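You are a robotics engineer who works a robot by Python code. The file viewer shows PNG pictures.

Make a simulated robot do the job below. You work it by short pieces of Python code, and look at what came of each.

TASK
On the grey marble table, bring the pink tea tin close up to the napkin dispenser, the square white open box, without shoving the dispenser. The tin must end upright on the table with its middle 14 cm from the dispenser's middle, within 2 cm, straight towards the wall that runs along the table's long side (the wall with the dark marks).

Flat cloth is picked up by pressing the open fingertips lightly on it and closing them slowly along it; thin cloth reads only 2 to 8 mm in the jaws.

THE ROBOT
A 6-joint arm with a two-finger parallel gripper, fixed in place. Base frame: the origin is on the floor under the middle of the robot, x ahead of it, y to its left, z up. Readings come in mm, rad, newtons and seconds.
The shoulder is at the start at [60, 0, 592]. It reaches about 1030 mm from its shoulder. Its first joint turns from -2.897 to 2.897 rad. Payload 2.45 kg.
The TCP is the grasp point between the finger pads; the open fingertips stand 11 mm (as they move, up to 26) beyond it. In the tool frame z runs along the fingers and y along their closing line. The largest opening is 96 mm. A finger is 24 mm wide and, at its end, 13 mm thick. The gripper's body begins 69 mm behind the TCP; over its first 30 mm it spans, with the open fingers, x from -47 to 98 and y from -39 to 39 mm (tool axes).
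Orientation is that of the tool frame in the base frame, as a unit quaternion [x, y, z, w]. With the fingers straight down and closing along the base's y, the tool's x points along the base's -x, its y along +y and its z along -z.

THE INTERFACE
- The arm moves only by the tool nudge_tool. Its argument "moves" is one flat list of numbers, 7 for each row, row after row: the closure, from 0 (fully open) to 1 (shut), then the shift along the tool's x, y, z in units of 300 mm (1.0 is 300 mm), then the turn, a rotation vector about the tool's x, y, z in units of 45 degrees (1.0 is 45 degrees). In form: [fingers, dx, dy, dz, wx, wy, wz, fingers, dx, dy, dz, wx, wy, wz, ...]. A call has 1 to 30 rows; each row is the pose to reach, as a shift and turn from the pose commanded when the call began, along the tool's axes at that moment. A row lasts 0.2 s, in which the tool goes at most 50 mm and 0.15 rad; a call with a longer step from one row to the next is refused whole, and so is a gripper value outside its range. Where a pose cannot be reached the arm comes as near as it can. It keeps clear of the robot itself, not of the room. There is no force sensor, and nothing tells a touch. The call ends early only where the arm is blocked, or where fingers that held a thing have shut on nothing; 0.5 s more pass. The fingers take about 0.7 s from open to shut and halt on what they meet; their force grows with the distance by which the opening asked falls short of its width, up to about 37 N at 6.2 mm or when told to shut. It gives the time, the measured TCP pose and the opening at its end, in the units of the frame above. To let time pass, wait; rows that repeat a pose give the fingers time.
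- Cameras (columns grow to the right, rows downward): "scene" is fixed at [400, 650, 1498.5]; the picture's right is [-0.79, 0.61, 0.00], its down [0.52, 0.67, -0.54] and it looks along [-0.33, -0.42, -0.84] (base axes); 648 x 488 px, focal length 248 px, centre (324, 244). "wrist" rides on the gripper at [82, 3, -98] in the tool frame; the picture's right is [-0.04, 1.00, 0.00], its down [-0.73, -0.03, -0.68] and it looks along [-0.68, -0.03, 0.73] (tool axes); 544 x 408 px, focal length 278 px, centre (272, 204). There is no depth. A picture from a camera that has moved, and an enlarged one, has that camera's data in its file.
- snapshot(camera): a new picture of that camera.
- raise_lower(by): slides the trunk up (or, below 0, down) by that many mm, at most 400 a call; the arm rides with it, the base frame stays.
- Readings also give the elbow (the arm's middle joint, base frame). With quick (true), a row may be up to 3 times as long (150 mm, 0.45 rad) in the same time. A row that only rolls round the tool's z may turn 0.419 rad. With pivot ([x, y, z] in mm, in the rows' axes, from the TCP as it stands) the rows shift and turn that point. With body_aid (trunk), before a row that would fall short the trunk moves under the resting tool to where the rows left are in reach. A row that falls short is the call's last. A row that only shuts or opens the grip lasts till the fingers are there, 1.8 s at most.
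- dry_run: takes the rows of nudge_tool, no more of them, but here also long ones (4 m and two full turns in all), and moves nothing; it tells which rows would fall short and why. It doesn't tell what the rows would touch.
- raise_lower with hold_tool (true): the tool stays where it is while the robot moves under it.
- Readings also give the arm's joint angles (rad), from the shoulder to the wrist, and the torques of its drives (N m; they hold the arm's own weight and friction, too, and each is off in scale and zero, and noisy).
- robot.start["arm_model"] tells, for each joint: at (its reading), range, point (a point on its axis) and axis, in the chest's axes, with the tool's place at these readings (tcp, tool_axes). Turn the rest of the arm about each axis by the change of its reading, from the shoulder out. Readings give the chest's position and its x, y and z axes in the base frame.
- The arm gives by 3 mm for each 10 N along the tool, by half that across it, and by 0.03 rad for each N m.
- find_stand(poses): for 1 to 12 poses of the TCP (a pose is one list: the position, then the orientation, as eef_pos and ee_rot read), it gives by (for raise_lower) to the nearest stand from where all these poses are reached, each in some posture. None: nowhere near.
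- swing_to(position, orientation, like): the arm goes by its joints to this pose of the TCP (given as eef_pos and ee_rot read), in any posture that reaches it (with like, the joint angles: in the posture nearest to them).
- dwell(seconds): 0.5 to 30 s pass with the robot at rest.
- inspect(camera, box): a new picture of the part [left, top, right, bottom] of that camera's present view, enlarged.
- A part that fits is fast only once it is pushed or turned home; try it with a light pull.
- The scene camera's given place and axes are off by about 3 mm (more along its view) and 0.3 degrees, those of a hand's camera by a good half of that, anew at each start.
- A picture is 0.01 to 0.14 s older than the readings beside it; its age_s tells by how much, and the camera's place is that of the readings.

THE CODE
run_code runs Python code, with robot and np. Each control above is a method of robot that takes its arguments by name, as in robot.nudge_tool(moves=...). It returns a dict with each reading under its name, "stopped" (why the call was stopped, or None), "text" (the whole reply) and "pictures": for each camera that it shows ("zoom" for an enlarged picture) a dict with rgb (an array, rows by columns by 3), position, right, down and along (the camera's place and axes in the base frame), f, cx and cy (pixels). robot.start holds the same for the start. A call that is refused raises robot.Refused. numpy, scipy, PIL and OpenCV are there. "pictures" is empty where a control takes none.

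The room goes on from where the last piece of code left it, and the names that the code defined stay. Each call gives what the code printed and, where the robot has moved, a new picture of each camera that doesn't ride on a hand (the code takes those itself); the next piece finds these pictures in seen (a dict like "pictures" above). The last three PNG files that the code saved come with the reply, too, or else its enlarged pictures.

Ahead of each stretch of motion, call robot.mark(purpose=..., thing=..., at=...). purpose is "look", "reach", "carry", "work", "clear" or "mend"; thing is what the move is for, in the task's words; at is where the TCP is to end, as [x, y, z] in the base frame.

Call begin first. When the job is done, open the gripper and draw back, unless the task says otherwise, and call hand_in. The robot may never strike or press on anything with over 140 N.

Request:
begin()

```text
The code runs in /workdir/runs/start0.
clock: 0.0
eef_pos: [28.5, 494.4, 949.1]
ee_rot: [0.0, 1.0, 0.0, 0.0]
opening: 96.0
joint angles: [-1.634, 0.298, 0.0, 0.853, 0.0, 1.99, 1.634]
joint torques: [1.97, -15.54, 0.78, -12.65, -0.35, 0.0, 0.12]
elbow: [50.4, 159.5, 975.8]
trunk travel left (down, up): [-127.0, 23.0]
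chest position: [-0.5, -1.0, 592.7]
chest axes: [[1.0, -0.0002, 0.0], [0.0002, 1.0, -0.0003], [0.0, 0.0003, 1.0]]
at 0 s; pictures: scene
```

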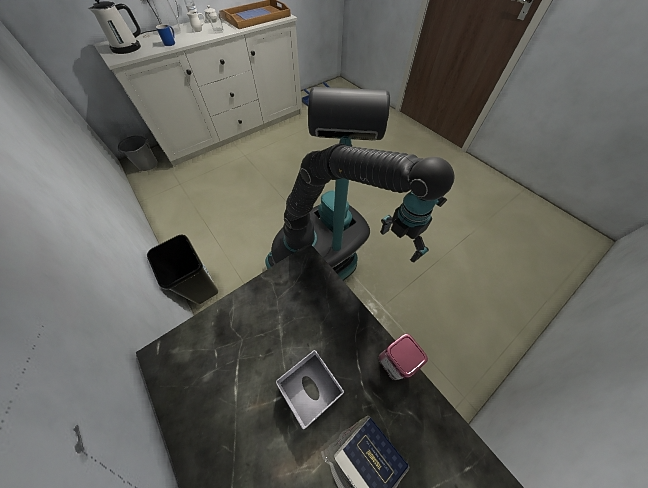

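```python
print(robot.start.keys())
print(robot.start['arm_model'])
p=robot.start['pictures']['scene']
print({k:v for k,v in p.items() if k!='rgb'})
from PIL import Image
Image.fromarray(p['rgb']).resize((1296,976),Image.LANCZOS).save('s0.png')
z=robot.inspect(camera='scene',box=[260,320,440,488])
Image.fromarray(z['pictures']['zoom']['rgb']).save('z0.png')
print({k:v for k,v in z['pictures']['zoom'].items() if k!='rgb'}, z['pictures']['zoom']['rgb'].shape)
w=robot.snapshot(camera='wrist')
Image.fromarray(w['pictures']['wrist']['rgb']).save('w0.png')
print({k:v for k,v in w['pictures']['wrist'].items() if k!='rgb'})
```

```text
dict_keys(['stopped', 'text', 'clock', 'eef_pos', 'ee_rot', 'opening', 'joint angles', 'joint torques', 'elbow', 'trunk travel left (down, up)', 'chest position', 'chest axes', 'pictures', 'arm_model'])
{'at': [-1.63363, 0.29845, 0.0, 0.85382, -0.00035, 1.98915, 1.63398], 'range': [[-2.86234, 2.86234], [-1.46608, 2.05949], [0.0, 0.0], [0.03491, 2.56563], [-2.86234, 2.86234], [-2.00713, 2.00713], [-3.00197, 3.00197]], 'point': [[60.0, -0.1, -174.9], [60.0, -0.2, 0.1], [57.7, 36.4, 119.4], [49.9, 160.0, 385.9], [43.9, 255.8, 472.5], [28.9, 493.9, 578.7], [28.9, 493.9, 508.7]], 'axis': [[0.0, 0.0003, -1.0], [-0.998, -0.0629, 0.0], [0.0, 0.0, 0.0], [-0.998, -0.0629, 0.0], [-0.0574, 0.9118, 0.4066], [-0.998, -0.0627, -0.0003], [0.0003, 0.0004, -1.0]], 'slides': [False, False, False, False, False, False, False], 'tcp': [29.0, 494.0, 357.1], 'tool_axes': [[-1.0, 0.0004, -0.0003], [0.0004, 1.0, 0.0004], [0.0003, 0.0004, -1.0]]}
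{'position': array([ 400. ,  650. , 1498.5]), 'right': array([-0.7894,  0.6139,  0.    ]), 'down': array([ 0.5184,  0.6666, -0.5357]), 'along': array([-0.3289, -0.4229, -0.8444]), 'f': 248.1, 'cx': 324.0, 'cy': 244.0, 'age_s': 0.124}
{'position': array([ 400. ,  650. , 1498.5]), 'right': array([-0.7894,  0.6139,  0.    ]), 'down': array([ 0.5184,  0.6666, -0.5357]), 'along': array([-0.3289, -0.4229, -0.8444]), 'f': 720.7, 'cx': 248.5, 'cy': -220.8, 'age_s': 0.124} (488, 648, 3)
{'position': array([ -50.8,  496.5, 1046.3]), 'right': array([ 0.0401,  0.9992, -0.001 ]), 'down': array([ 0.7339, -0.0288,  0.6786]), 'along': array([ 0.6781, -0.028 , -0.7344]), 'f': 277.5, 'cx': 272.0, 'cy': 204.0, 'age_s': 0.109}
at 0 s; pictures: s0.png, z0.png, w0.png
```

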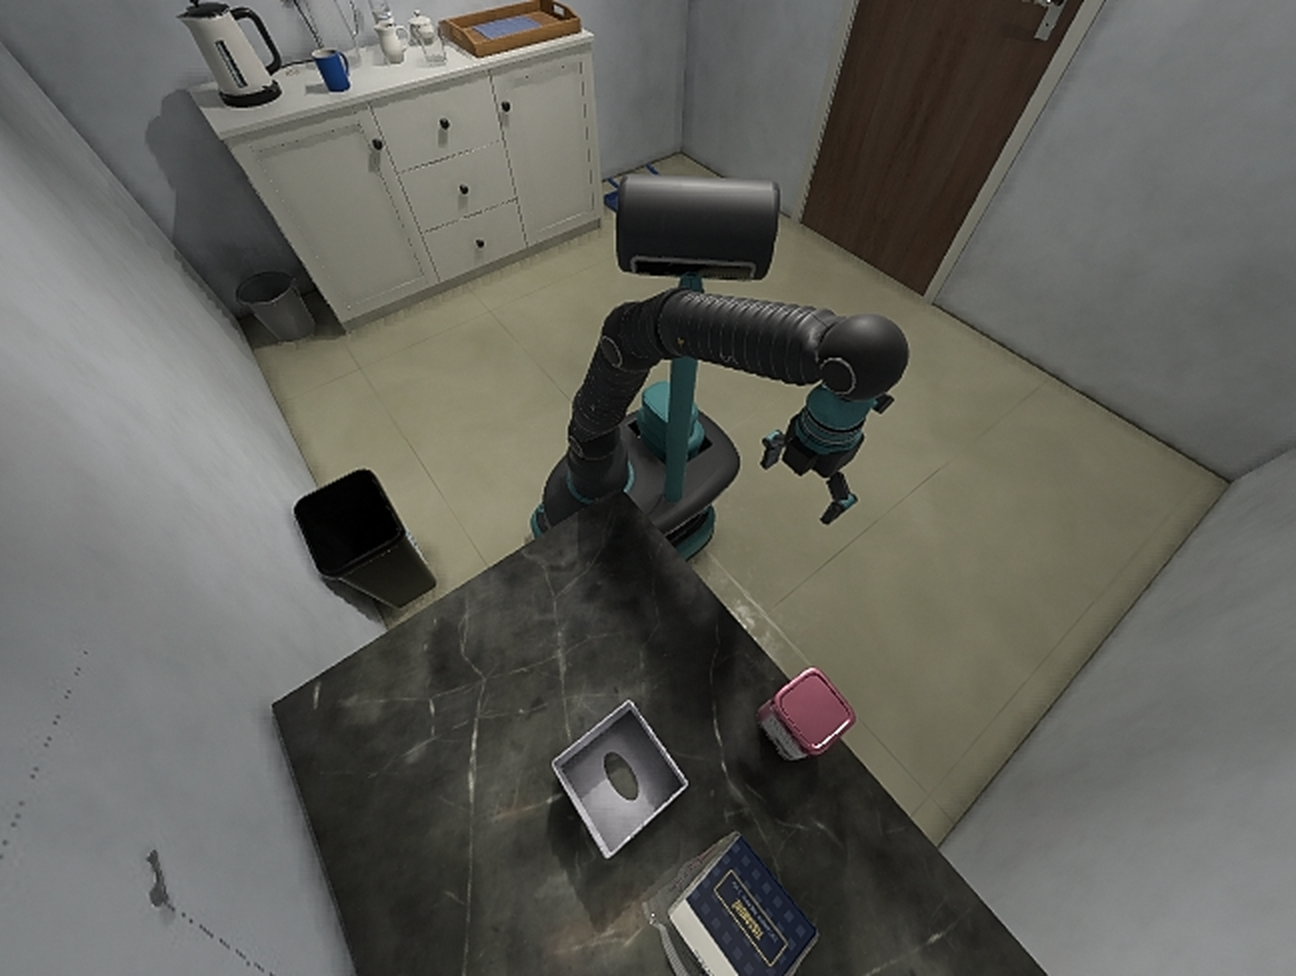

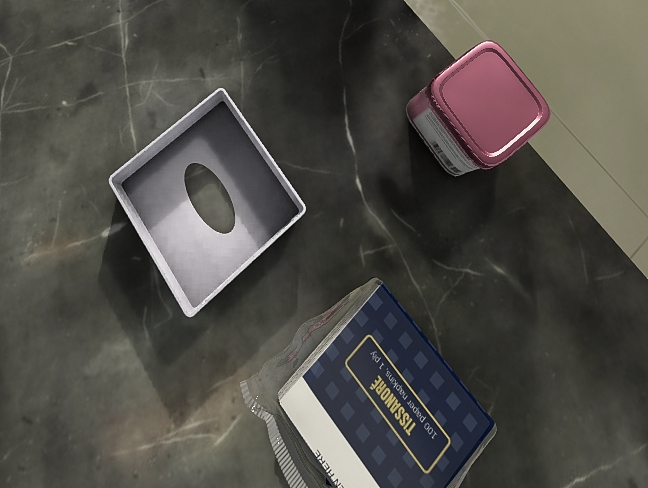

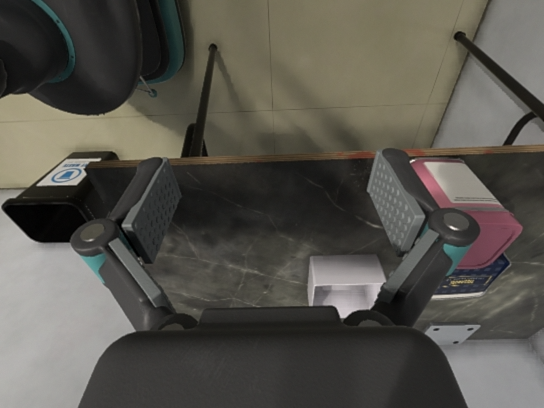

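```python
S=p; W=w['pictures']['wrist']
def zoom(cam,box,name):
    z=robot.inspect(camera=cam,box=box)['pictures']['zoom']
    Image.fromarray(z['rgb']).save(name)
    return z
Zt=zoom('scene',[355,320,463,401],'zt.png')
Zd=zoom('scene',[256,348,364,429],'zd.png')
Wz=zoom('wrist',[290,135,544,325],'wz.png')
for z in (Zt,Zd,Wz): print(z['f'],z['cx'],z['cy'],z['rgb'].shape)
```

```text
1488.7 -186.0 -455.0 (488, 648, 3)
1488.7 408.0 -623.0 (488, 648, 3)
594.4 -38.6 148.3 (408, 544, 3)
at 0 s; pictures: zt.png, zd.png, wz.png
```

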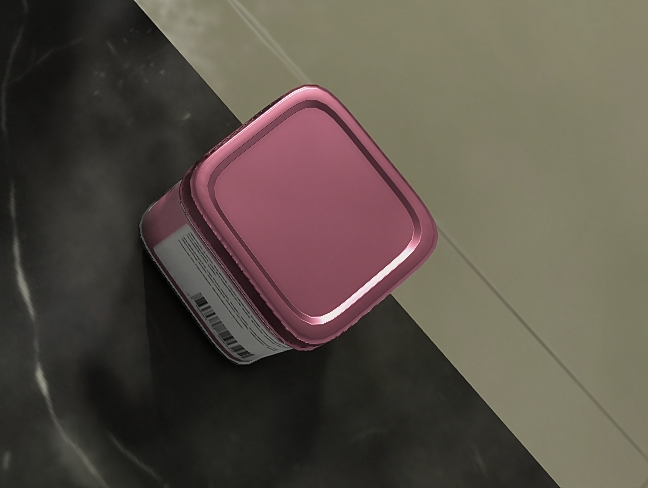

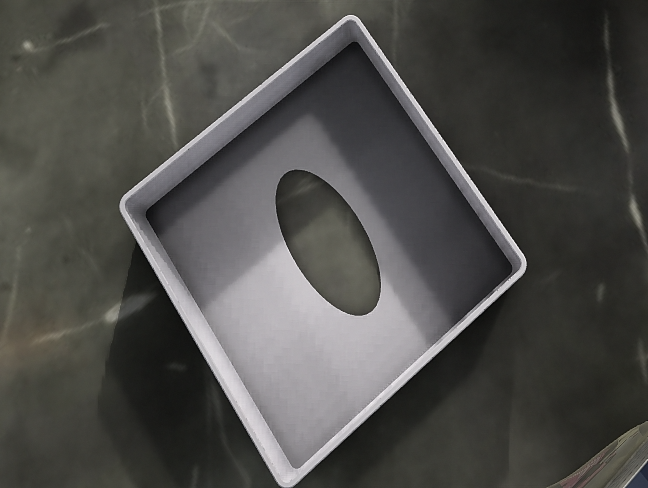

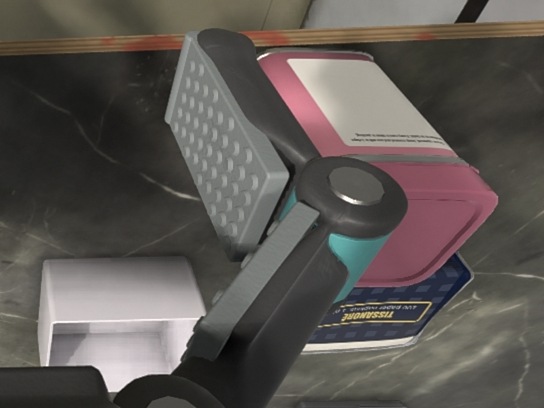

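```python
Wc=zoom('wrist',[60,120,220,240],'wc.png')
Zc=zoom('scene',[260,225,368,306],'zc.png')
Ze=zoom('scene',[60,320,284,488],'ze.png')
```

```text
at 0 s; pictures: wc.png, zc.png, ze.png
```

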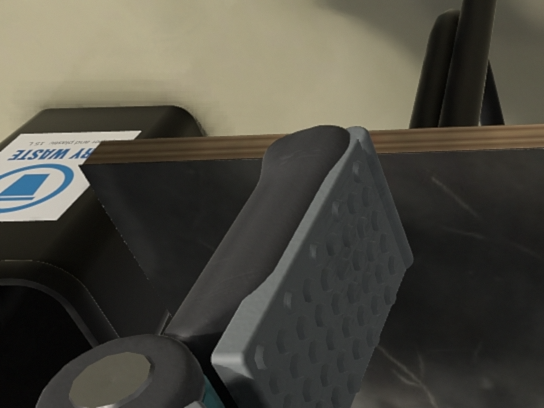

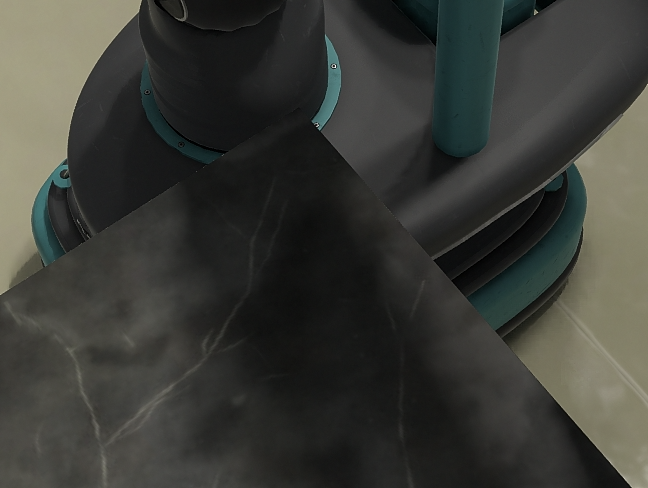

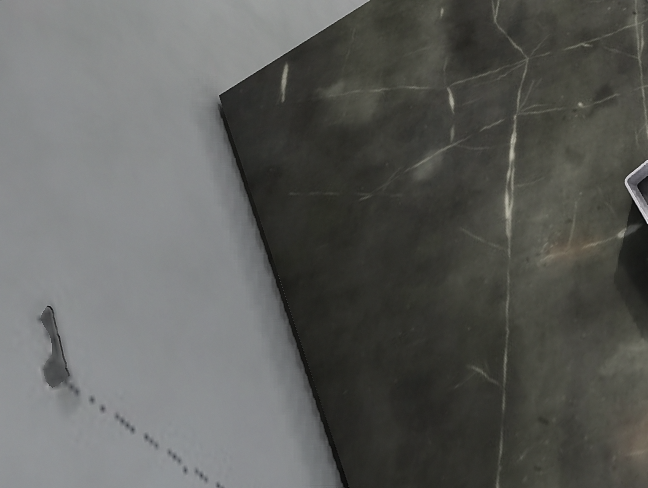

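```python
np.set_printoptions(precision=1,suppress=True)
def ray(c,u,v):
    d=np.array(c['along'])+np.array(c['right'])*(u-c['cx'])/c['f']+np.array(c['down'])*(v-c['cy'])/c['f']
    return np.array(c['position'],float),d/np.linalg.norm(d)
def onz(c,u,v,z):
    o,d=ray(c,u,v); return o+d*(z-o[2])/d[2]
def tri(*obs):
    A=np.zeros((3,3));b=np.zeros(3);rs=[ray(*o) for o in obs]
    for o,d in rs:
        M=np.eye(3)-np.outer(d,d);A+=M;b+=M@o
    x=np.linalg.solve(A,b)
    return x,[round(float(np.linalg.norm(np.cross(x-o,d))),1) for o,d in rs]
def proj(c,P):
    q=np.array(P,float)-c['position'];z=q@c['along']
    return np.array([c['cx']+c['f']*(q@c['right'])/z,c['cy']+c['f']*(q@c['down'])/z]).T
cor=tri((Wc,80,165),(Zc,310,120));print('corner',cor)
print('disp rim', tri((Wz,51,321),(Zd,352,15)), tri((Wz,204,317),(Zd,527,265)))
for zt in (cor[0][2],):
    print('near edge',[onz(*a,zt) for a in [(Zc,310,120),(Zc,632,487),(Zt,134,0),(Zt,560,487),(S,523,487)]])
    print('near edge wrist',[onz(*a,zt) for a in [(Wc,80,165),(Wc,543,148),(Wz,0,56),(Wz,543,36)]])
    print('far edge',[onz(*a,zt) for a in [(Ze,220,96),(Ze,349,487)]])
    print('short edge',[onz(*a,zt) for a in [(Ze,220,96),(Ze,371,0),(Zc,0,295)]])
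    print('disp bottom',[onz(*a,zt) for a in [(Wz,43,259),(Wz,187,256)]], onz(Zd,328.5,242,zt))
    print('tin bottom',[onz(*a,zt) for a in [(Wz,259,54),(Wz,370,52),(Zt,140,232),(Zt,235,363)]])
```

```text
corner (array([146.1, 251.1, 755.9]), [2.7, 2.7])
disp rim (array([350.3, 547.1, 806.2]), [0.5, 0.5]) (array([351.1, 663.1, 804.7]), [1.1, 1.1])
near edge [array([147.3, 254. , 755.9]), array([148.8, 533. , 755.9]), array([149.4, 585.8, 755.9]), array([151.2, 842.4, 755.9]), array([ 153.6, 1041.9,  755.9])]
near edge wrist [array([146.4, 247.7, 755.9]), array([145.6, 422.6, 755.9]), array([145.2, 510.8, 755.9]), array([143.8, 817.7, 755.9])]
far edge [array([741.3, 239.4, 755.9]), array([744.8, 583.4, 755.9])]
short edge [array([741.3, 239.4, 755.9]), array([592. , 239.7, 755.9]), array([348.9, 241.1, 755.9])]
disp bottom [array([340.9, 546.1, 755.9]), array([341.4, 660.8, 755.9])] [409.3 606.1 755.9]
tin bottom [array([149.7, 660.9, 755.9]), array([150.9, 724.6, 755.9]), array([221.4, 663. , 755.9]), array([225.7, 726.3, 755.9])]
at 0 s; pictures: none, as the robot has not moved
```

```python
for zt in (748,750,752,754):
    print(zt,'scene',[onz(*a,zt)[:2] for a in [(Zc,632,487),(Zt,134,0),(Zt,560,487)]],'wrist',[onz(*a,zt)[:2] for a in [(Wc,80,165),(Wz,0,56),(Wz,543,36)]])
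for zr in (803,806,809):
    R=np.array([onz(Zd,*a,zr) for a in [(352,13),(529,265),(286,492),(118,205)]])
    print(zr,R[:,:2].tolist(),R.mean(0),[np.linalg.norm(R[i]-R[i-1]) for i in range(4)])
Wt=zoom('wrist',[390,145,540,280],'wt.png')
Zt2=zoom('scene',[370,325,442,385],'zt2.png')
Wd=zoom('wrist',[295,240,395,315],'wd.png')
print(Wt['rgb'].shape,Zt2['rgb'].shape)
```

```text
748 scene [array([146.2, 531.8]), array([146.8, 585.1]), array([148.6, 844.4])] wrist [array([151.7, 240.9]), array([150.5, 511.2]), array([149.1, 826.4])]
750 scene [array([146.8, 532.1]), array([147.5, 585.3]), array([149.2, 843.9])] wrist [array([150.4, 242.7]), array([149.1, 511.1]), array([147.7, 824.2])]
752 scene [array([147.5, 532.4]), array([148.1, 585.4]), array([149.9, 843.4])] wrist [array([149. , 244.4]), array([147.8, 511. ]), array([146.4, 822. ])]
754 scene [array([148.2, 532.8]), array([148.8, 585.6]), array([150.6, 842.9])] wrist [array([147.7, 246.1]), array([146.5, 510.9]), array([145.1, 819.8])]
803 [[349.62553521063074, 545.5324370882479], [349.9027593684821, 664.7112693912327], [469.26982624466484, 664.549364815031], [468.92263418693443, 545.4440355731176]] [409.4 605.1 803. ] [np.float64(119.29713172993672), np.float64(119.1791547307526), np.float64(119.3671766764837), np.float64(119.1058352732961)]
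806 [[349.84282262165607, 545.9830520253223], [350.11885098874745, 664.6478131609325], [468.97103475834706, 664.4866069509835], [468.6253402939642, 545.8950318251387]] [409.4 605.3 806. ] [np.float64(118.78255028466022), np.float64(118.66508217260402), np.float64(118.85229309628318), np.float64(118.59207897448964)]
809 [[350.0601100326814, 546.4336669623967], [350.33494260901284, 664.5843569306325], [468.67224327202933, 664.4238490869359], [468.3280464009939, 546.3460280771598]] [409.3 605.4 809. ] [np.float64(118.26796883938367), np.float64(118.15100961445556), np.float64(118.33740951608266), np.float64(118.0783226756832)]
(408, 544, 3) (488, 648, 3)
at 0 s; pictures: wt.png, zt2.png, wd.png
```

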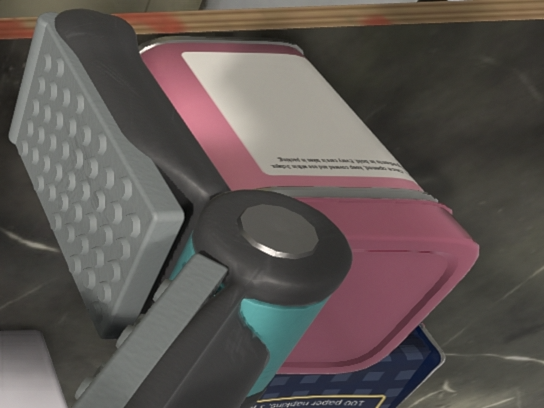

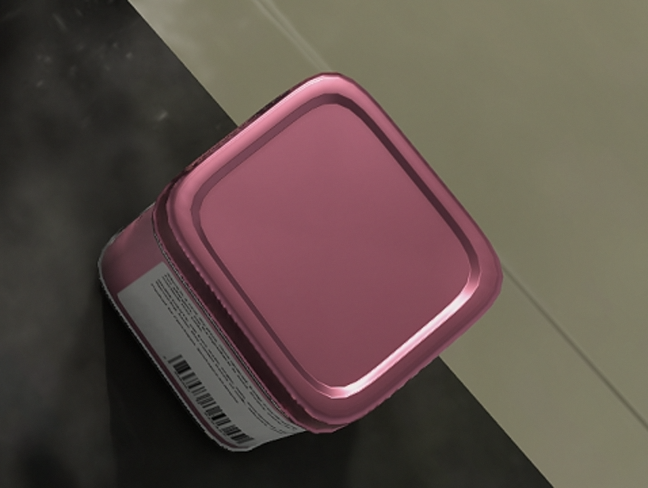

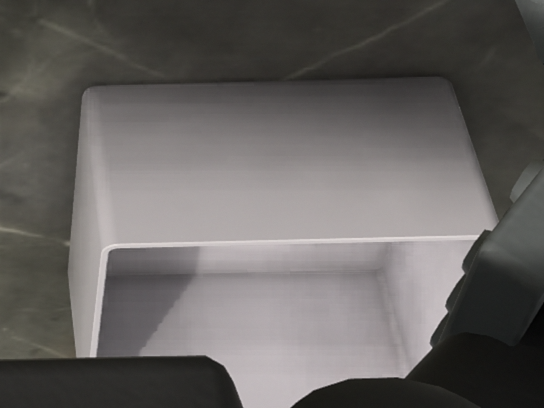

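```python
from scipy.optimize import least_squares
import cv2
def rsq(cx,cy,w,r,yaw,z,n=12,w2=None):
    pts=[];w2=w if w2 is None else w2
    for k,(sx,sy) in enumerate([(1,1),(-1,1),(-1,-1),(1,-1)]):
        for a in np.linspace(k*np.pi/2,(k+1)*np.pi/2,n):
            pts.append([sx*(w/2-r)+r*np.cos(a),sy*(w2/2-r)+r*np.sin(a)])
    pts=np.array(pts)@np.array([[np.cos(yaw),np.sin(yaw)],[-np.sin(yaw),np.cos(yaw)]])
    return np.c_[pts+[cx,cy],np.full(len(pts),z)]
def dpoly(poly,pt): 
    a=poly;b=np.roll(poly,-1,0);t=np.clip(((pt-a)*(b-a)).sum(1)/((b-a)**2).sum(1),0,1)
    return np.linalg.norm(a+t[:,None]*(b-a)-pt,axis=1).min()
# inner recess floor outline on the lid
inS=[(325,104),(345,109),(400,168),(455,235),(471,268),(462,290),(410,336),(352,381),(330,386),(305,370),(255,305),(208,240),(200,210),(212,186),(260,146),(305,112)]
inW=[(360,251),(400,251),(440,251),(456,256),(446,275),(415,306),(380,343),(350,358),(305,364)]
botS=[(99,265),(104,290),(150,360),(205,433),(235,451),(110,238)]
botW=[(141,50),(160,40),(200,37),(250,39),(290,43),(303,51)]
def res(x):
    cx,cy,yaw,wi,ri,zi,wb,rb,zb=x
    A=rsq(cx,cy,wi,ri,yaw,zi);B=rsq(cx,cy,wb,rb,yaw,zb)
    return [dpoly(proj(c,P),np.array(q)) for c,P,Q in [(Zt2,A,inS),(Wt,A,inW),(Zt2,B,botS),(Wt,B,botW)] for q in Q]
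f=least_squares(res,[188,697,0,62,10,860,74,12,752],x_scale=[1,1,.02,1,1,1,1,1,1])
print(f.x,np.degrees(f.x[2]),np.abs(f.fun).max())
cx,cy,yaw,wi,ri,zi,wb,rb,zb=f.x
for c,n in((Zt2,'a.png'),(Wt,'b.png')):
    im=c['rgb'].copy()
    for P,col in((rsq(cx,cy,wi,ri,yaw,zi),(0,255,0)),(rsq(cx,cy,wb,rb,yaw,zb),(255,255,0)),(rsq(cx,cy,wb,rb,yaw,zi),(0,255,255))):
        cv2.polylines(im,[np.round(proj(c,P)).astype(np.int32)],True,col,1)
    Image.fromarray(im).save(n)
print('napkins',[onz(z['pictures']['zoom'] if isinstance(z,dict) and 'pictures' in z else S,*a,zz) for a,zz in [((369,416),790),((335,456),790),((410,467),790),((322,452),765),((338,487),765)]])
```

```text
[187.8 696.6  -0.1  60.7  10.3 863.5  75.3  15.7 751.8] -4.416185138877416 3.075265839084853
napkins [array([334.3, 737.8, 790. ]), array([443. , 744.6, 790. ]), array([327. , 857.9, 790. ]), array([463.6, 724.3, 765. ]), array([472. , 791.8, 765. ])]
at 0 s; pictures: a.png, b.png
```

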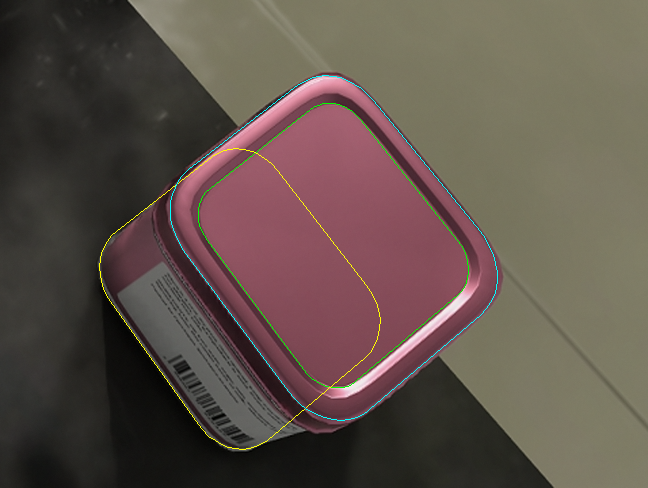

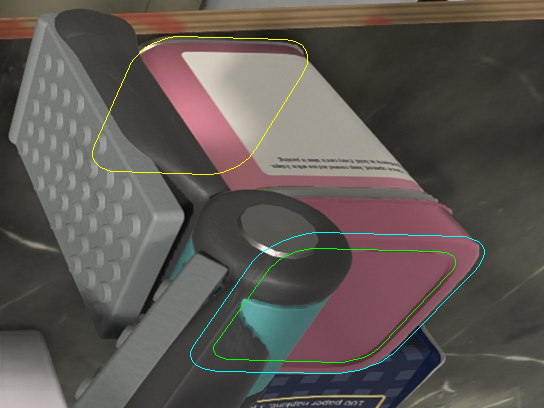

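```python
from scipy.spatial.transform import Rotation as Rot, Slerp
P0=np.array(robot.start['eef_pos']);R0=Rot.from_quat(robot.start['ee_rot'])
def onplane(c,u,v,ax,val):
    o,d=ray(c,u,v);return o+d*(val-o[ax])/d[ax]
for q in [(189,33),(165,121),(232,262),(270,178)]:
    print('pad',R0.inv().apply(onplane(Wz,*q,1,P0[1]+48)-P0))
for q in [(299,203),(320,212),(200,322),(187,350),(355,184)]:
    print('link',[R0.inv().apply(onplane(Wz,*q,0,P0[0]-xx)-P0) for xx in (6,12)])
for q in [(290,188),(330,198),(330,205),(380,232)]:
    print('lid',onplane(Wt,*q,0,150.5))
Zg=zoom('scene',[365,195,465,270],'zg.png')
Wg=zoom('wrist',[60,100,490,408],'wg.png')
```

```text
pad [ 9.1 48.  13.2]
pad [-16.4  48.   14.2]
pad [-11.8  48.  -31.3]
pad [ 10.3  48.  -31.4]
link [array([  6. ,  53.3, -33. ]), array([ 12. ,  49.1, -38.3])]
link [array([  6. ,  55.8, -35. ]), array([ 12. ,  51.4, -40.1])]
link [array([  6. ,  31.5, -53.9]), array([ 12. ,  29.1, -57.5])]
link [array([  6. ,  28.7, -58. ]), array([ 12. ,  26.5, -61.2])]
link [array([  6. ,  64. , -29.2]), array([ 12. ,  58.9, -34.8])]
lid [150.5 679.3 841.2]
lid [150.5 689.8 846.4]
lid [150.5 688.1 849.7]
lid [150.5 697.1 862.2]
at 0 s; pictures: zg.png, wg.png
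```

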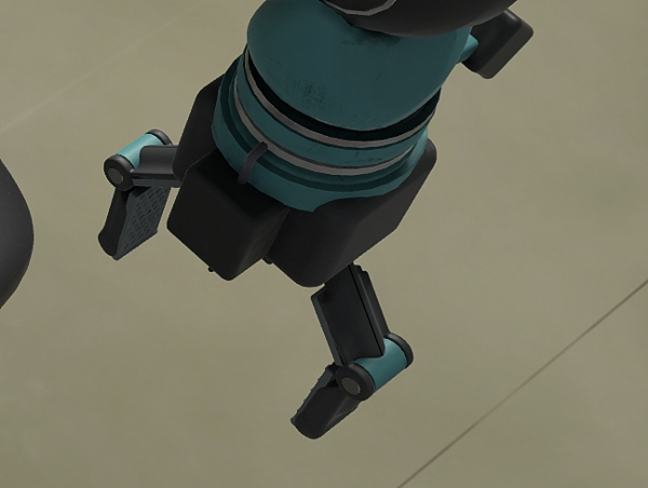

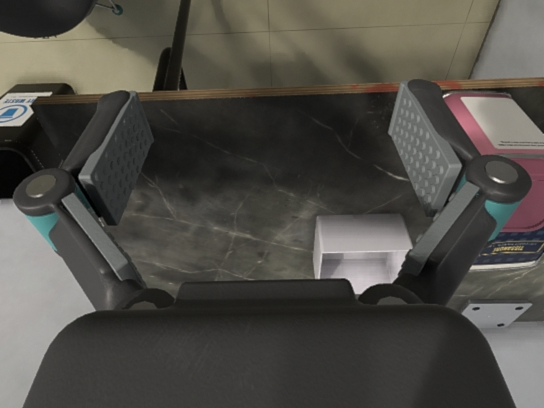

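```python
TIN=np.array([187.8,696.6]);ZT=751.
def Rtool(az,th):
    az,th=np.radians(az),np.radians(th)
    z=np.array([np.cos(az)*np.sin(th),np.sin(az)*np.sin(th),-np.cos(th)])
    y=np.array([-np.sin(az),np.cos(az),0]);x=np.cross(y,z)
    return Rot.from_matrix(np.c_[x,y,z])
def rows(Pc,Rc,traj):
    out=[]
    for g,P,R in traj:
        out+=[float(g),*(Rc.inv().apply(P-Pc)/300),*((Rc.inv()*R).as_rotvec()/(np.pi/4))]
    return [float(v) for v in out]
AZ=85.6;Rg=Rtool(AZ,55);u=np.array([np.cos(np.radians(AZ)),np.sin(np.radians(AZ)),0]);dz=Rg.apply([0,0,1])
G=np.r_[TIN,814]-11*u;PRE=G-85*dz
GOAL=np.array([549.4,605.3]);D=np.r_[GOAL,814]-11*u
print(G,PRE,D)
print('down',robot.find_stand(poses=[[549,605,838,0,1,0,0]])['text'])
print('slant',robot.find_stand(poses=[[*map(float,P),*map(float,Rg.as_quat())] for P in (PRE,G,D,D+[0,0,95])])['text'])
def bez(pts,t):
    pts=[np.array(p,float) for p in pts]
    while len(pts)>1: pts=[a+(b-a)*t for a,b in zip(pts,pts[1:])]
    return pts[0]
def ease(n,a=0.3):
    t=(np.arange(n*50)+.5)/(n*50);v=np.minimum(1,np.minimum(t,1-t)/a);v=np.sin(v*np.pi/2)
    s=np.cumsum(v);return (s/s[-1])[49::50]
sl=Slerp([0,1],Rot.concatenate([R0,Rg]))
T1=[(0,bez([P0,P0+[70,20,0],PRE-70*dz,PRE],s),sl(s)) for s in ease(17)]
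def steps(Pc,Rc,T):
    L=[(0,Pc,Rc)]+T
    return max(np.linalg.norm(a[1]-b[1]) for a,b in zip(L,L[1:])),max((a[2].inv()*b[2]).magnitude() for a,b in zip(L,L[1:]))
print(steps(P0,R0,T1))
full=T1+[(0,G,Rg),(0,G+[0,0,95],Rg),(0,(G+D)/2+[0,0,100],Rg),(0,D+[0,0,95],Rg),(0,D,Rg),(0,D-120*dz,Rg)]
print(robot.dry_run(moves=rows(P0,R0,full)))
hand=np.array([[x,y,z] for x in(-12,12) for y,z in((48,12),(-48,12),(61,12),(-61,12),(76,-32),(-76,-32))]+[[x,y,z] for x in(-47,98) for y in(-39,39) for z in(-69,-99)])
for g,P,R in T1+[(0,G,Rg)]:
    H=P+R.apply(hand);print(P,'lowest',H[:,2].min().round(),'max y',H[:,1].max().round())
```

```text
[187.  685.6 814. ] [181.6 616.2 862.8] [548.6 594.3 814. ]
down by: None
slant by: None
(np.float64(17.90009848415809), 0.1297057856006716)
{'stopped': None, 'text': "would fall short: row 6, 7, 8, 9, 10, 11, 12, 13, 14, 15, 16, 17, 18 (row 6: the arm would meet the robot's body; short by 15.0 mm and 0.105 rad; another posture of the arm reaches the last pose; with body_aid the robot looks for a place from which the rows are in reach)", 'would fall short': "row 6, 7, 8, 9, 10, 11, 12, 13, 14, 15, 16, 17, 18 (row 6: the arm would meet the robot's body; short by 15.0 mm and 0.105 rad; another posture of the arm reaches the last pose; with body_aid the robot looks for a place from which the rows are in reach)", 'pictures': {}}
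[ 30.9 495.1 949.1] lowest 936.0 max y 571.0
[ 38.  497.2 948.8] lowest 935.0 max y 573.0
[ 49.1 500.9 947.8] lowest 931.0 max y 575.0
[ 63.1 506.1 945.6] lowest 926.0 max y 578.0
[ 78.6 512.6 942. ] lowest 920.0 max y 581.0
[ 94.  519.9 937.2] lowest 913.0 max y 584.0
[108.9 528.  931.4] lowest 905.0 max y 588.0
[123.  536.7 924.6] lowest 897.0 max y 594.0
[136.1 546.1 917.2] lowest 890.0 max y 600.0
[147.9 556.1 909.1] lowest 882.0 max y 606.0
[158.3 566.7 900.5] lowest 874.0 max y 612.0
[167.1 577.9 891.6] lowest 867.0 max y 618.0
[173.9 589.3 882.7] lowest 854.0 max y 624.0
[178.3 599.9 874.6] lowest 840.0 max y 629.0
[180.6 608.6 868.2] lowest 830.0 max y 634.0
[181.4 614.2 864.1] lowest 824.0 max y 637.0
[181.6 616.2 862.8] lowest 822.0 max y 638.0
[187.  685.6 814. ] lowest 773.0 max y 707.0
at 0 s; pictures: scene
```

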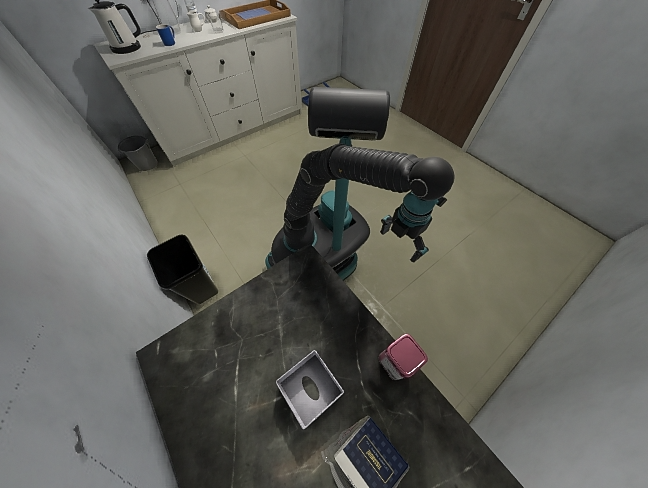

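```python
AM=robot.start['arm_model'];CH=np.array(robot.start['chest position'])
q0=np.array(AM['at']);pts=np.array(AM['point']);axs=np.array(AM['axis']);rng=np.array(AM['range']);J=[0,1,3,4,5,6]
def fk(q):
    R=Rot.identity();t=np.zeros(3);P={}
    for j in J:
        P[j]=R.apply(pts[j])+t+CH
        Rj=Rot.from_rotvec(axs[j]/np.linalg.norm(axs[j])*(q[j]-q0[j]))
        t=R.apply(pts[j]-Rj.apply(pts[j]))+t;R=R*Rj
    return R.apply(AM['tcp'])+t+CH,R*Rot.from_matrix(np.array(AM['tool_axes']).T),P
def ik(P,R,qs):
    def r(x):
        q=np.zeros(7);q[J]=x;p,Rr,_=fk(q);return np.r_[p-P,200*(Rr*R.inv()).as_rotvec()]
    f=least_squares(r,np.clip(qs[J],rng[J,0]+1e-4,rng[J,1]-1e-4),bounds=(rng[J,0],rng[J,1]));q=np.zeros(7);q[J]=f.x
    return q,np.linalg.norm(f.fun)
def fs(P,R): return robot.find_stand(poses=[[*map(float,P),*map(float,R.as_quat())]])['text']
np.set_printoptions(precision=2,suppress=True,linewidth=170)
q=q0
for g,P,R in full:
    q,e=ik(P,R,q);print(P.round(),q,round(e,1),fk(q)[2][3].round(),fs(P,R))
```

```text
[ 31. 495. 949.] [-1.63  0.3   0.    0.86 -0.01  1.98  1.61] 0.0 [ 50. 159. 979.] by: 0.0
[ 38. 497. 949.] [-1.63  0.29  0.    0.88 -0.04  1.95  1.55] 0.0 [ 50. 154. 981.] by: 0.0
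[ 49. 501. 948.] [-1.62  0.26  0.    0.91 -0.08  1.89  1.46] 0.0 [ 52. 146. 984.] by: 0.0
[ 63. 506. 946.] [-1.61  0.23  0.    0.97 -0.12  1.81  1.35] 0.0 [ 54. 134. 988.] by: 0.0
[ 79. 513. 942.] [-1.6   0.2   0.    1.04 -0.16  1.71  1.24] 0.0 [ 56. 121. 993.] by: 0.0
[ 94. 520. 937.] [-1.58  0.16  0.    1.11 -0.19  1.6   1.12] 0.0 [ 58. 106. 997.] by: None
[109. 528. 931.] [-1.56  0.13  0.    1.19 -0.21  1.48  1.01] 0.0 [  60.   93. 1000.] by: None
[123. 537. 925.] [-1.54  0.1   0.    1.26 -0.21  1.35  0.89] 0.0 [  62.   80. 1003.] by: None
[136. 546. 917.] [-1.51  0.07  0.    1.33 -0.21  1.22  0.78] 0.0 [  64.   70. 1005.] by: None
[148. 556. 909.] [-1.48  0.05  0.    1.4  -0.2   1.09  0.65] 0.0 [  65.   61. 1006.] by: None
[158. 567. 901.] [-1.45  0.04  0.    1.47 -0.17  0.96  0.52] 0.0 [  66.   55. 1007.] by: None
[167. 578. 892.] [-1.42  0.03  0.    1.53 -0.11  0.83  0.36] 0.0 [  68.   51. 1007.] by: 0.0
[174. 589. 883.] [-1.39  0.03  0.    1.58 -0.04  0.71  0.19] 0.0 [  69.   51. 1007.] by: 0.0
[178. 600. 875.] [-1.36  0.04  0.    1.62  0.07  0.61 -0.  ] 0.0 [  71.   53. 1007.] by: 0.0
[181. 609. 868.] [-1.34  0.05  0.    1.64  0.18  0.54 -0.18] 0.0 [  73.   57. 1006.] by: 0.0
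[181. 614. 864.] [-1.33  0.05  0.    1.65  0.26  0.5  -0.31] 0.0 [  74.   60. 1006.] by: 0.0
[182. 616. 863.] [-1.33  0.06  0.    1.66  0.29  0.49 -0.36] 0.0 [  75.   61. 1006.] by: 0.0
[187. 686. 814.] [-1.35  0.23  0.    1.56  0.3   0.41 -0.36] 0.0 [ 89. 131. 988.] by: 0.0
[187. 686. 909.] [-1.35  0.23  0.    1.32  0.2   0.65 -0.24] 0.0 [ 89. 131. 988.] by: 0.0
[368. 640. 914.] [-1.    0.31  0.    1.2   0.56  0.82 -0.7 ] 0.0 [149. 138. 976.] by: 0.0
[549. 594. 909.] [-0.72  0.59  0.    0.78  0.7   1.1  -0.88] 0.0 [258. 172. 917.] by: None
[549. 594. 814.] [-0.72  0.53  0.    1.12  0.83  0.89 -1.11] 0.0 [244. 160. 932.] by: 0.0
[541. 496. 883.] [-0.6   0.35  0.    1.22  0.84  1.04 -1.14] 0.0 [209. 100. 970.] by: 0.0
at 0 s; pictures: scene
```

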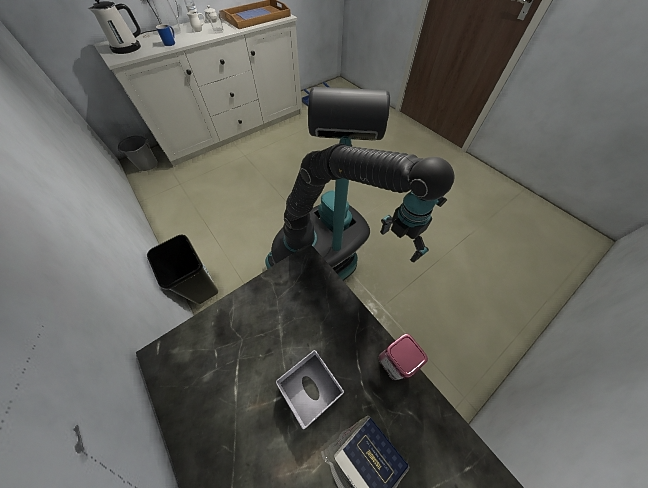

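```python
def tin_clear(H):
    c,s=np.cos(np.radians(-4.4)),np.sin(np.radians(-4.4));d=H[:,:2]-TIN
    L=np.c_[d@[c,s],d@[-s,c],H[:,2]-808];return np.linalg.norm(np.maximum(np.abs(L)-[38,38,58],0),axis=1).min()
def Rpath(s):
    return Rtool(AZ*min(1,1-(1-s)**1.25),55*s)
T1=[(0,bez([P0,P0+[75,30,0],PRE-55*dz,PRE],s),Rpath(s)) for s in np.clip(ease(17),0,1)]
print(steps(P0,R0,T1))
AZD=70.;Rd=Rtool(AZD,55);ud=np.array([np.cos(np.radians(AZD)),np.sin(np.radians(AZD)),0]);D=np.r_[GOAL,814]-11*ud
full=T1+[(0,G,Rg),(0,G+[0,0,60],Rg),(0,(G+D)/2+[0,0,100],Rtool(78,55)),(0,D+[-30,0,90],Rd),(0,D+[0,0,50],Rd),(0,D,Rd),(0,D-120*Rd.apply([0,0,1]),Rd)]
print(robot.dry_run(moves=rows(P0,R0,full))['text'])
q=q0
for g,P,R in full:
    q,e=ik(P,R,q);H=P+R.apply(hand);print(P.round(),q,round(e,1),H[:,2].min().round(),tin_clear(H).round())
```

```text
(np.float64(18.66116175799776), 0.1483753194130451)
every row is in reach
[ 31. 495. 949.] [-1.63  0.31  0.    0.85 -0.01  1.99  1.61] 0.0 937.0 165.0
[ 39. 499. 949.] [-1.63  0.31  0.    0.84 -0.05  1.99  1.53] 0.0 936.0 160.0
[ 50. 504. 948.] [-1.63  0.32  0.    0.84 -0.1   1.98  1.41] 0.0 935.0 152.0
[ 65. 510. 945.] [-1.63  0.31  0.    0.86 -0.16  1.93  1.27] 0.0 931.0 142.0
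[ 81. 518. 941.] [-1.62  0.29  0.    0.91 -0.22  1.85  1.12] 0.0 927.0 131.0
[ 96. 527. 935.] [-1.61  0.25  0.    0.99 -0.26  1.74  0.99] 0.0 920.0 120.0
[111. 536. 929.] [-1.59  0.22  0.    1.07 -0.29  1.61  0.86] 0.0 913.0 108.0
[125. 545. 922.] [-1.57  0.18  0.    1.16 -0.3   1.47  0.74] 0.0 906.0 97.0
[138. 554. 914.] [-1.54  0.14  0.    1.25 -0.3   1.33  0.63] 0.0 897.0 86.0
[150. 564. 905.] [-1.51  0.11  0.    1.34 -0.28  1.17  0.51] 0.0 889.0 75.0
[160. 574. 897.] [-1.47  0.08  0.    1.42 -0.23  1.02  0.39] 0.0 880.0 64.0
[168. 584. 888.] [-1.43  0.06  0.    1.49 -0.16  0.87  0.24] 0.0 871.0 54.0
[175. 594. 880.] [-1.39  0.05  0.    1.55 -0.06  0.74  0.08] 0.0 857.0 45.0
[179. 603. 873.] [-1.36  0.05  0.    1.6   0.07  0.63 -0.09] 0.0 842.0 38.0
[181. 610. 867.] [-1.34  0.05  0.    1.63  0.19  0.55 -0.23] 0.0 831.0 32.0
[181. 615. 864.] [-1.33  0.06  0.    1.65  0.27  0.51 -0.33] 0.0 824.0 29.0
[182. 616. 863.] [-1.33  0.06  0.    1.66  0.29  0.49 -0.36] 0.0 822.0 28.0
[187. 686. 814.] [-1.35  0.23  0.    1.56  0.3   0.41 -0.36] 0.0 773.0 10.0
[187. 686. 874.] [-1.35  0.23  0.    1.42  0.23  0.55 -0.28] 0.0 833.0 10.0
[366. 640. 914.] [-1.05  0.28  0.    1.23  0.39  0.73 -0.49] 0.0 873.0 90.0
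[516. 595. 904.] [-0.82  0.4   0.    1.08  0.46  0.79 -0.58] 0.0 863.0 225.0
[546. 595. 864.] [-0.79  0.45  0.    1.12  0.54  0.74 -0.68] 0.0 823.0 249.0
[546. 595. 814.] [-0.79  0.44  0.    1.26  0.63  0.62 -0.8 ] 0.0 773.0 249.0
[512. 503. 883.] [-0.71  0.21  0.    1.41  0.65  0.73 -0.83] 0.0 842.0 260.0
at 0 s; pictures: scene
```

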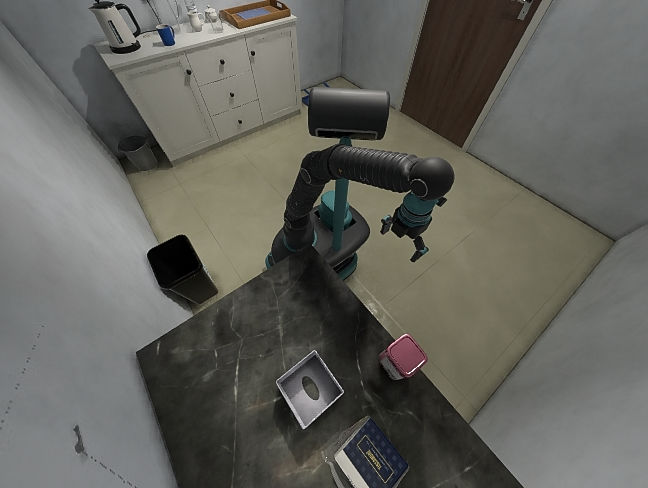

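```python
CMD=[P0.copy(),R0]
def go(T):
    r=robot.nudge_tool(moves=rows(CMD[0],CMD[1],T))
    CMD[0],CMD[1]=T[-1][1].copy(),T[-1][2]
    print(r['text']);print('err',np.array(r['eef_pos'])-CMD[0],np.degrees((Rot.from_quat(r['ee_rot'])*CMD[1].inv()).as_rotvec()))
    return r
robot.mark(purpose='reach',thing='pink tea tin',at=[float(v) for v in G])
r=go(T1)
W1=robot.snapshot(camera='wrist')['pictures']['wrist']
def over(c,polys,name,k=2):
    im=cv2.resize(c['rgb'],None,fx=k,fy=k,interpolation=cv2.INTER_CUBIC)
    for P in polys: cv2.polylines(im,[np.round(proj(c,P)*k).astype(np.int32)],True,(0,255,0),1)
    Image.fromarray(im).save(name)
over(W1,[rsq(cx,cy,wb,rb,yaw,z) for z in (752,845,864)],'w1.png')
```

```text
clock: 3.8
eef_pos: [183.2, 615.2, 863.0]
ee_rot: [-0.603, 0.65, 0.316, 0.338]
opening: 96.0
joint angles: [-1.325, 0.052, 0.0, 1.662, 0.302, 0.49, -0.365]
joint torques: [2.37, -12.72, 0.76, -15.6, -0.16, -1.1, 0.21]
elbow: [75.5, 60.8, 1006.6]
joints allow a turn about the tool's z of: [3.316, -2.618]
trunk travel left (down, up): [-127.0, 23.0]
chest position: [-0.5, -1.0, 592.7]
chest axes: [[1.0, 0.0, 0.0], [0.0, 1.0, -0.0002], [0.0, 0.0002, 1.0]]
err [ 1.59 -1.01  0.25] [0.13 0.17 0.2 ]
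at 4 s; pictures: scene, w1.png
```

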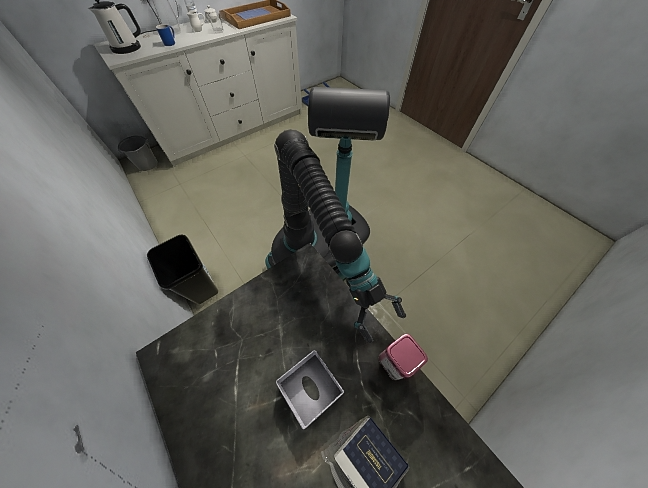

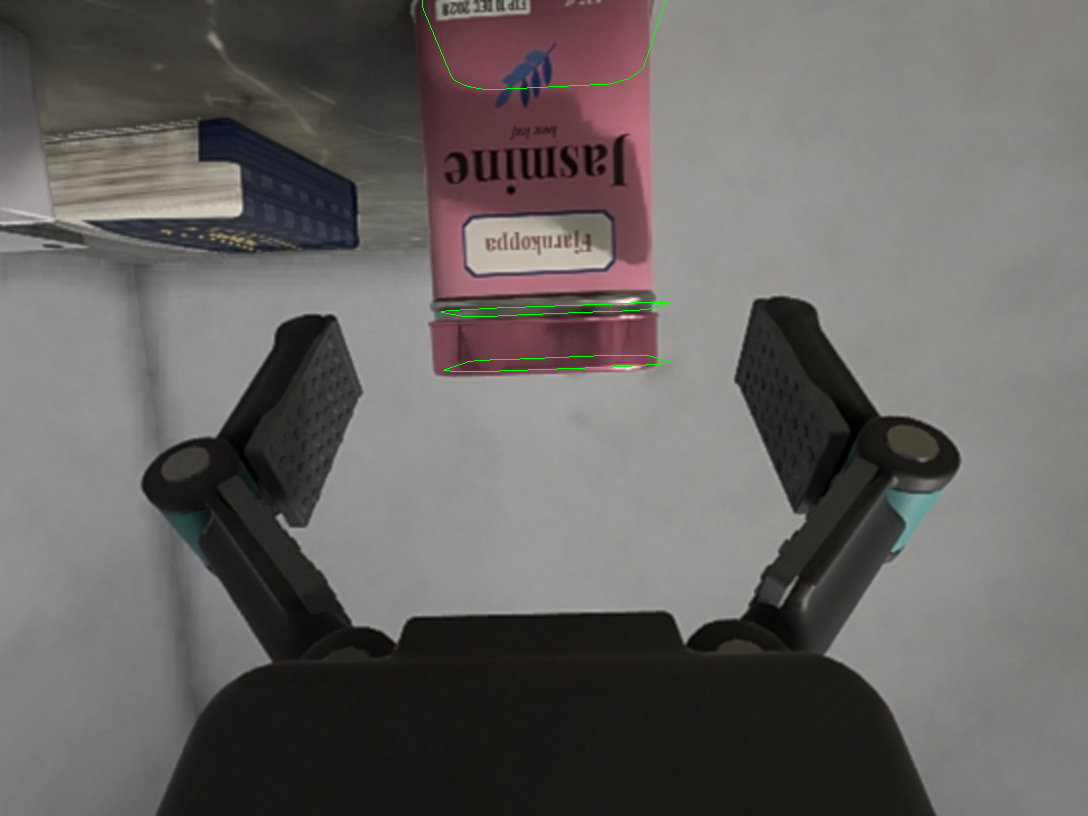

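```python
Pm=np.array(r['eef_pos']);Rm=Rot.from_quat(r['ee_rot'])
print(W1['position'],W1['right'])
print([2*proj(W1,Pm+Rm.apply(v)) for v in ([12,-48,12],[-12,-48,12],[12,48,12],[-12,48,12])])
for q in [(432,290),(652,285),(419,30),(648,30),(431,345),(658,340)]:
    print(onplane(W1,q[0]/2,q[1]/2,1,673.5 if q[0]<500 else 668))
Z1=zoom('scene',[335,275,455,385],'z1.png')
over(Z1,[Pm+Rm.apply([[12,s*48,12],[-12,s*48,12],[-12,s*48,-31],[12,s*48,-31]]) for s in (1,-1)],'z1.png')
```

```text
[171.4 488.2 852.7] [-0.99  0.1   0.04]
[array([341.79, 310.63]), array([368.14, 388.34]), array([756.35, 296.03]), array([736.12, 376.93])]
[226.95 673.5  837.55]
[154.73 668.   839.55]
[225.87 673.5  757.1 ]
[155.16 668.   765.84]
[228.51 673.5  855.85]
[153.02 668.   856.7 ]
at 4 s; pictures: z1.png
```

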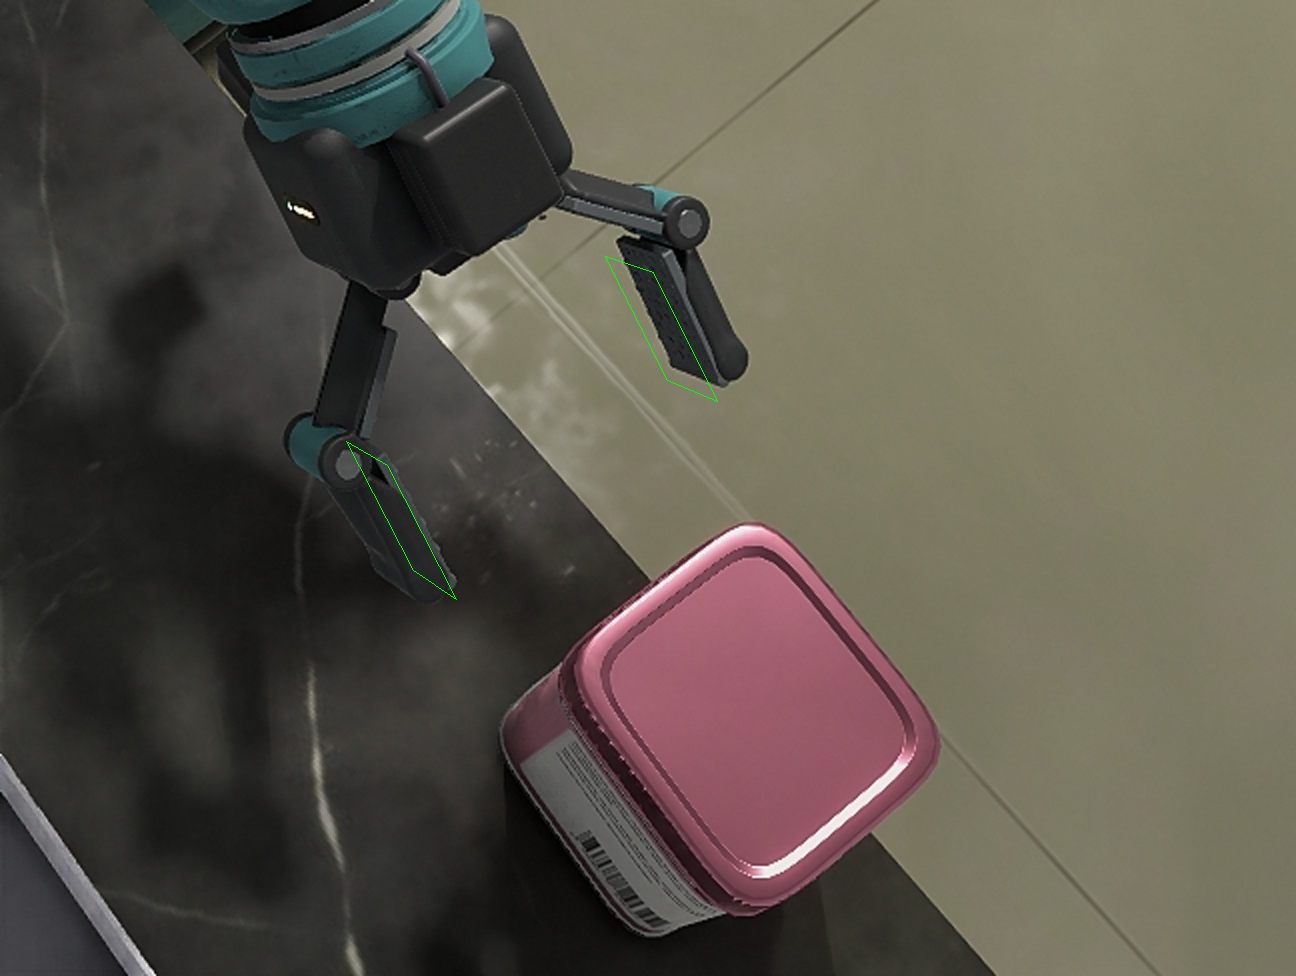

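```python
TIN=np.array([190.5,697.3]);G=np.r_[TIN,813]-11*u+[-0.8,0,0]
robot.mark(purpose='reach',thing='pink tea tin',at=[float(v) for v in G])
T2=[(0,bez([PRE,G-45*dz,G],s),Rg) for s in ease(7,0.4)]+[(0.35,G,Rg)]
r=go(T2)
W2=robot.snapshot(camera='wrist')['pictures']['wrist'];over(W2,[],'w2.png')
Z2=zoom('scene',[345,305,453,386],'z2.png')
```

```text
clock: 6.2
eef_pos: [189.0, 686.3, 812.5]
ee_rot: [-0.603, 0.651, 0.314, 0.338]
opening: 73.8
joint angles: [-1.346, 0.232, 0.0, 1.567, 0.318, 0.405, -0.379]
joint torques: [1.89, -15.6, 0.86, -16.6, -0.21, -0.91, 0.25]
elbow: [88.1, 131.9, 989.1]
joints allow a turn about the tool's z of: [3.316, -2.618]
trunk travel left (down, up): [-127.0, 23.0]
chest position: [-0.5, -1.0, 592.7]
chest axes: [[1.0, 0.0, 0.0], [0.0, 1.0, -0.0003], [0.0, 0.0003, 1.0]]
err [ 0.14 -0.03 -0.5 ] [-0.05  0.07  0.05]
at 6 s; pictures: scene, w2.png, z2.png
```

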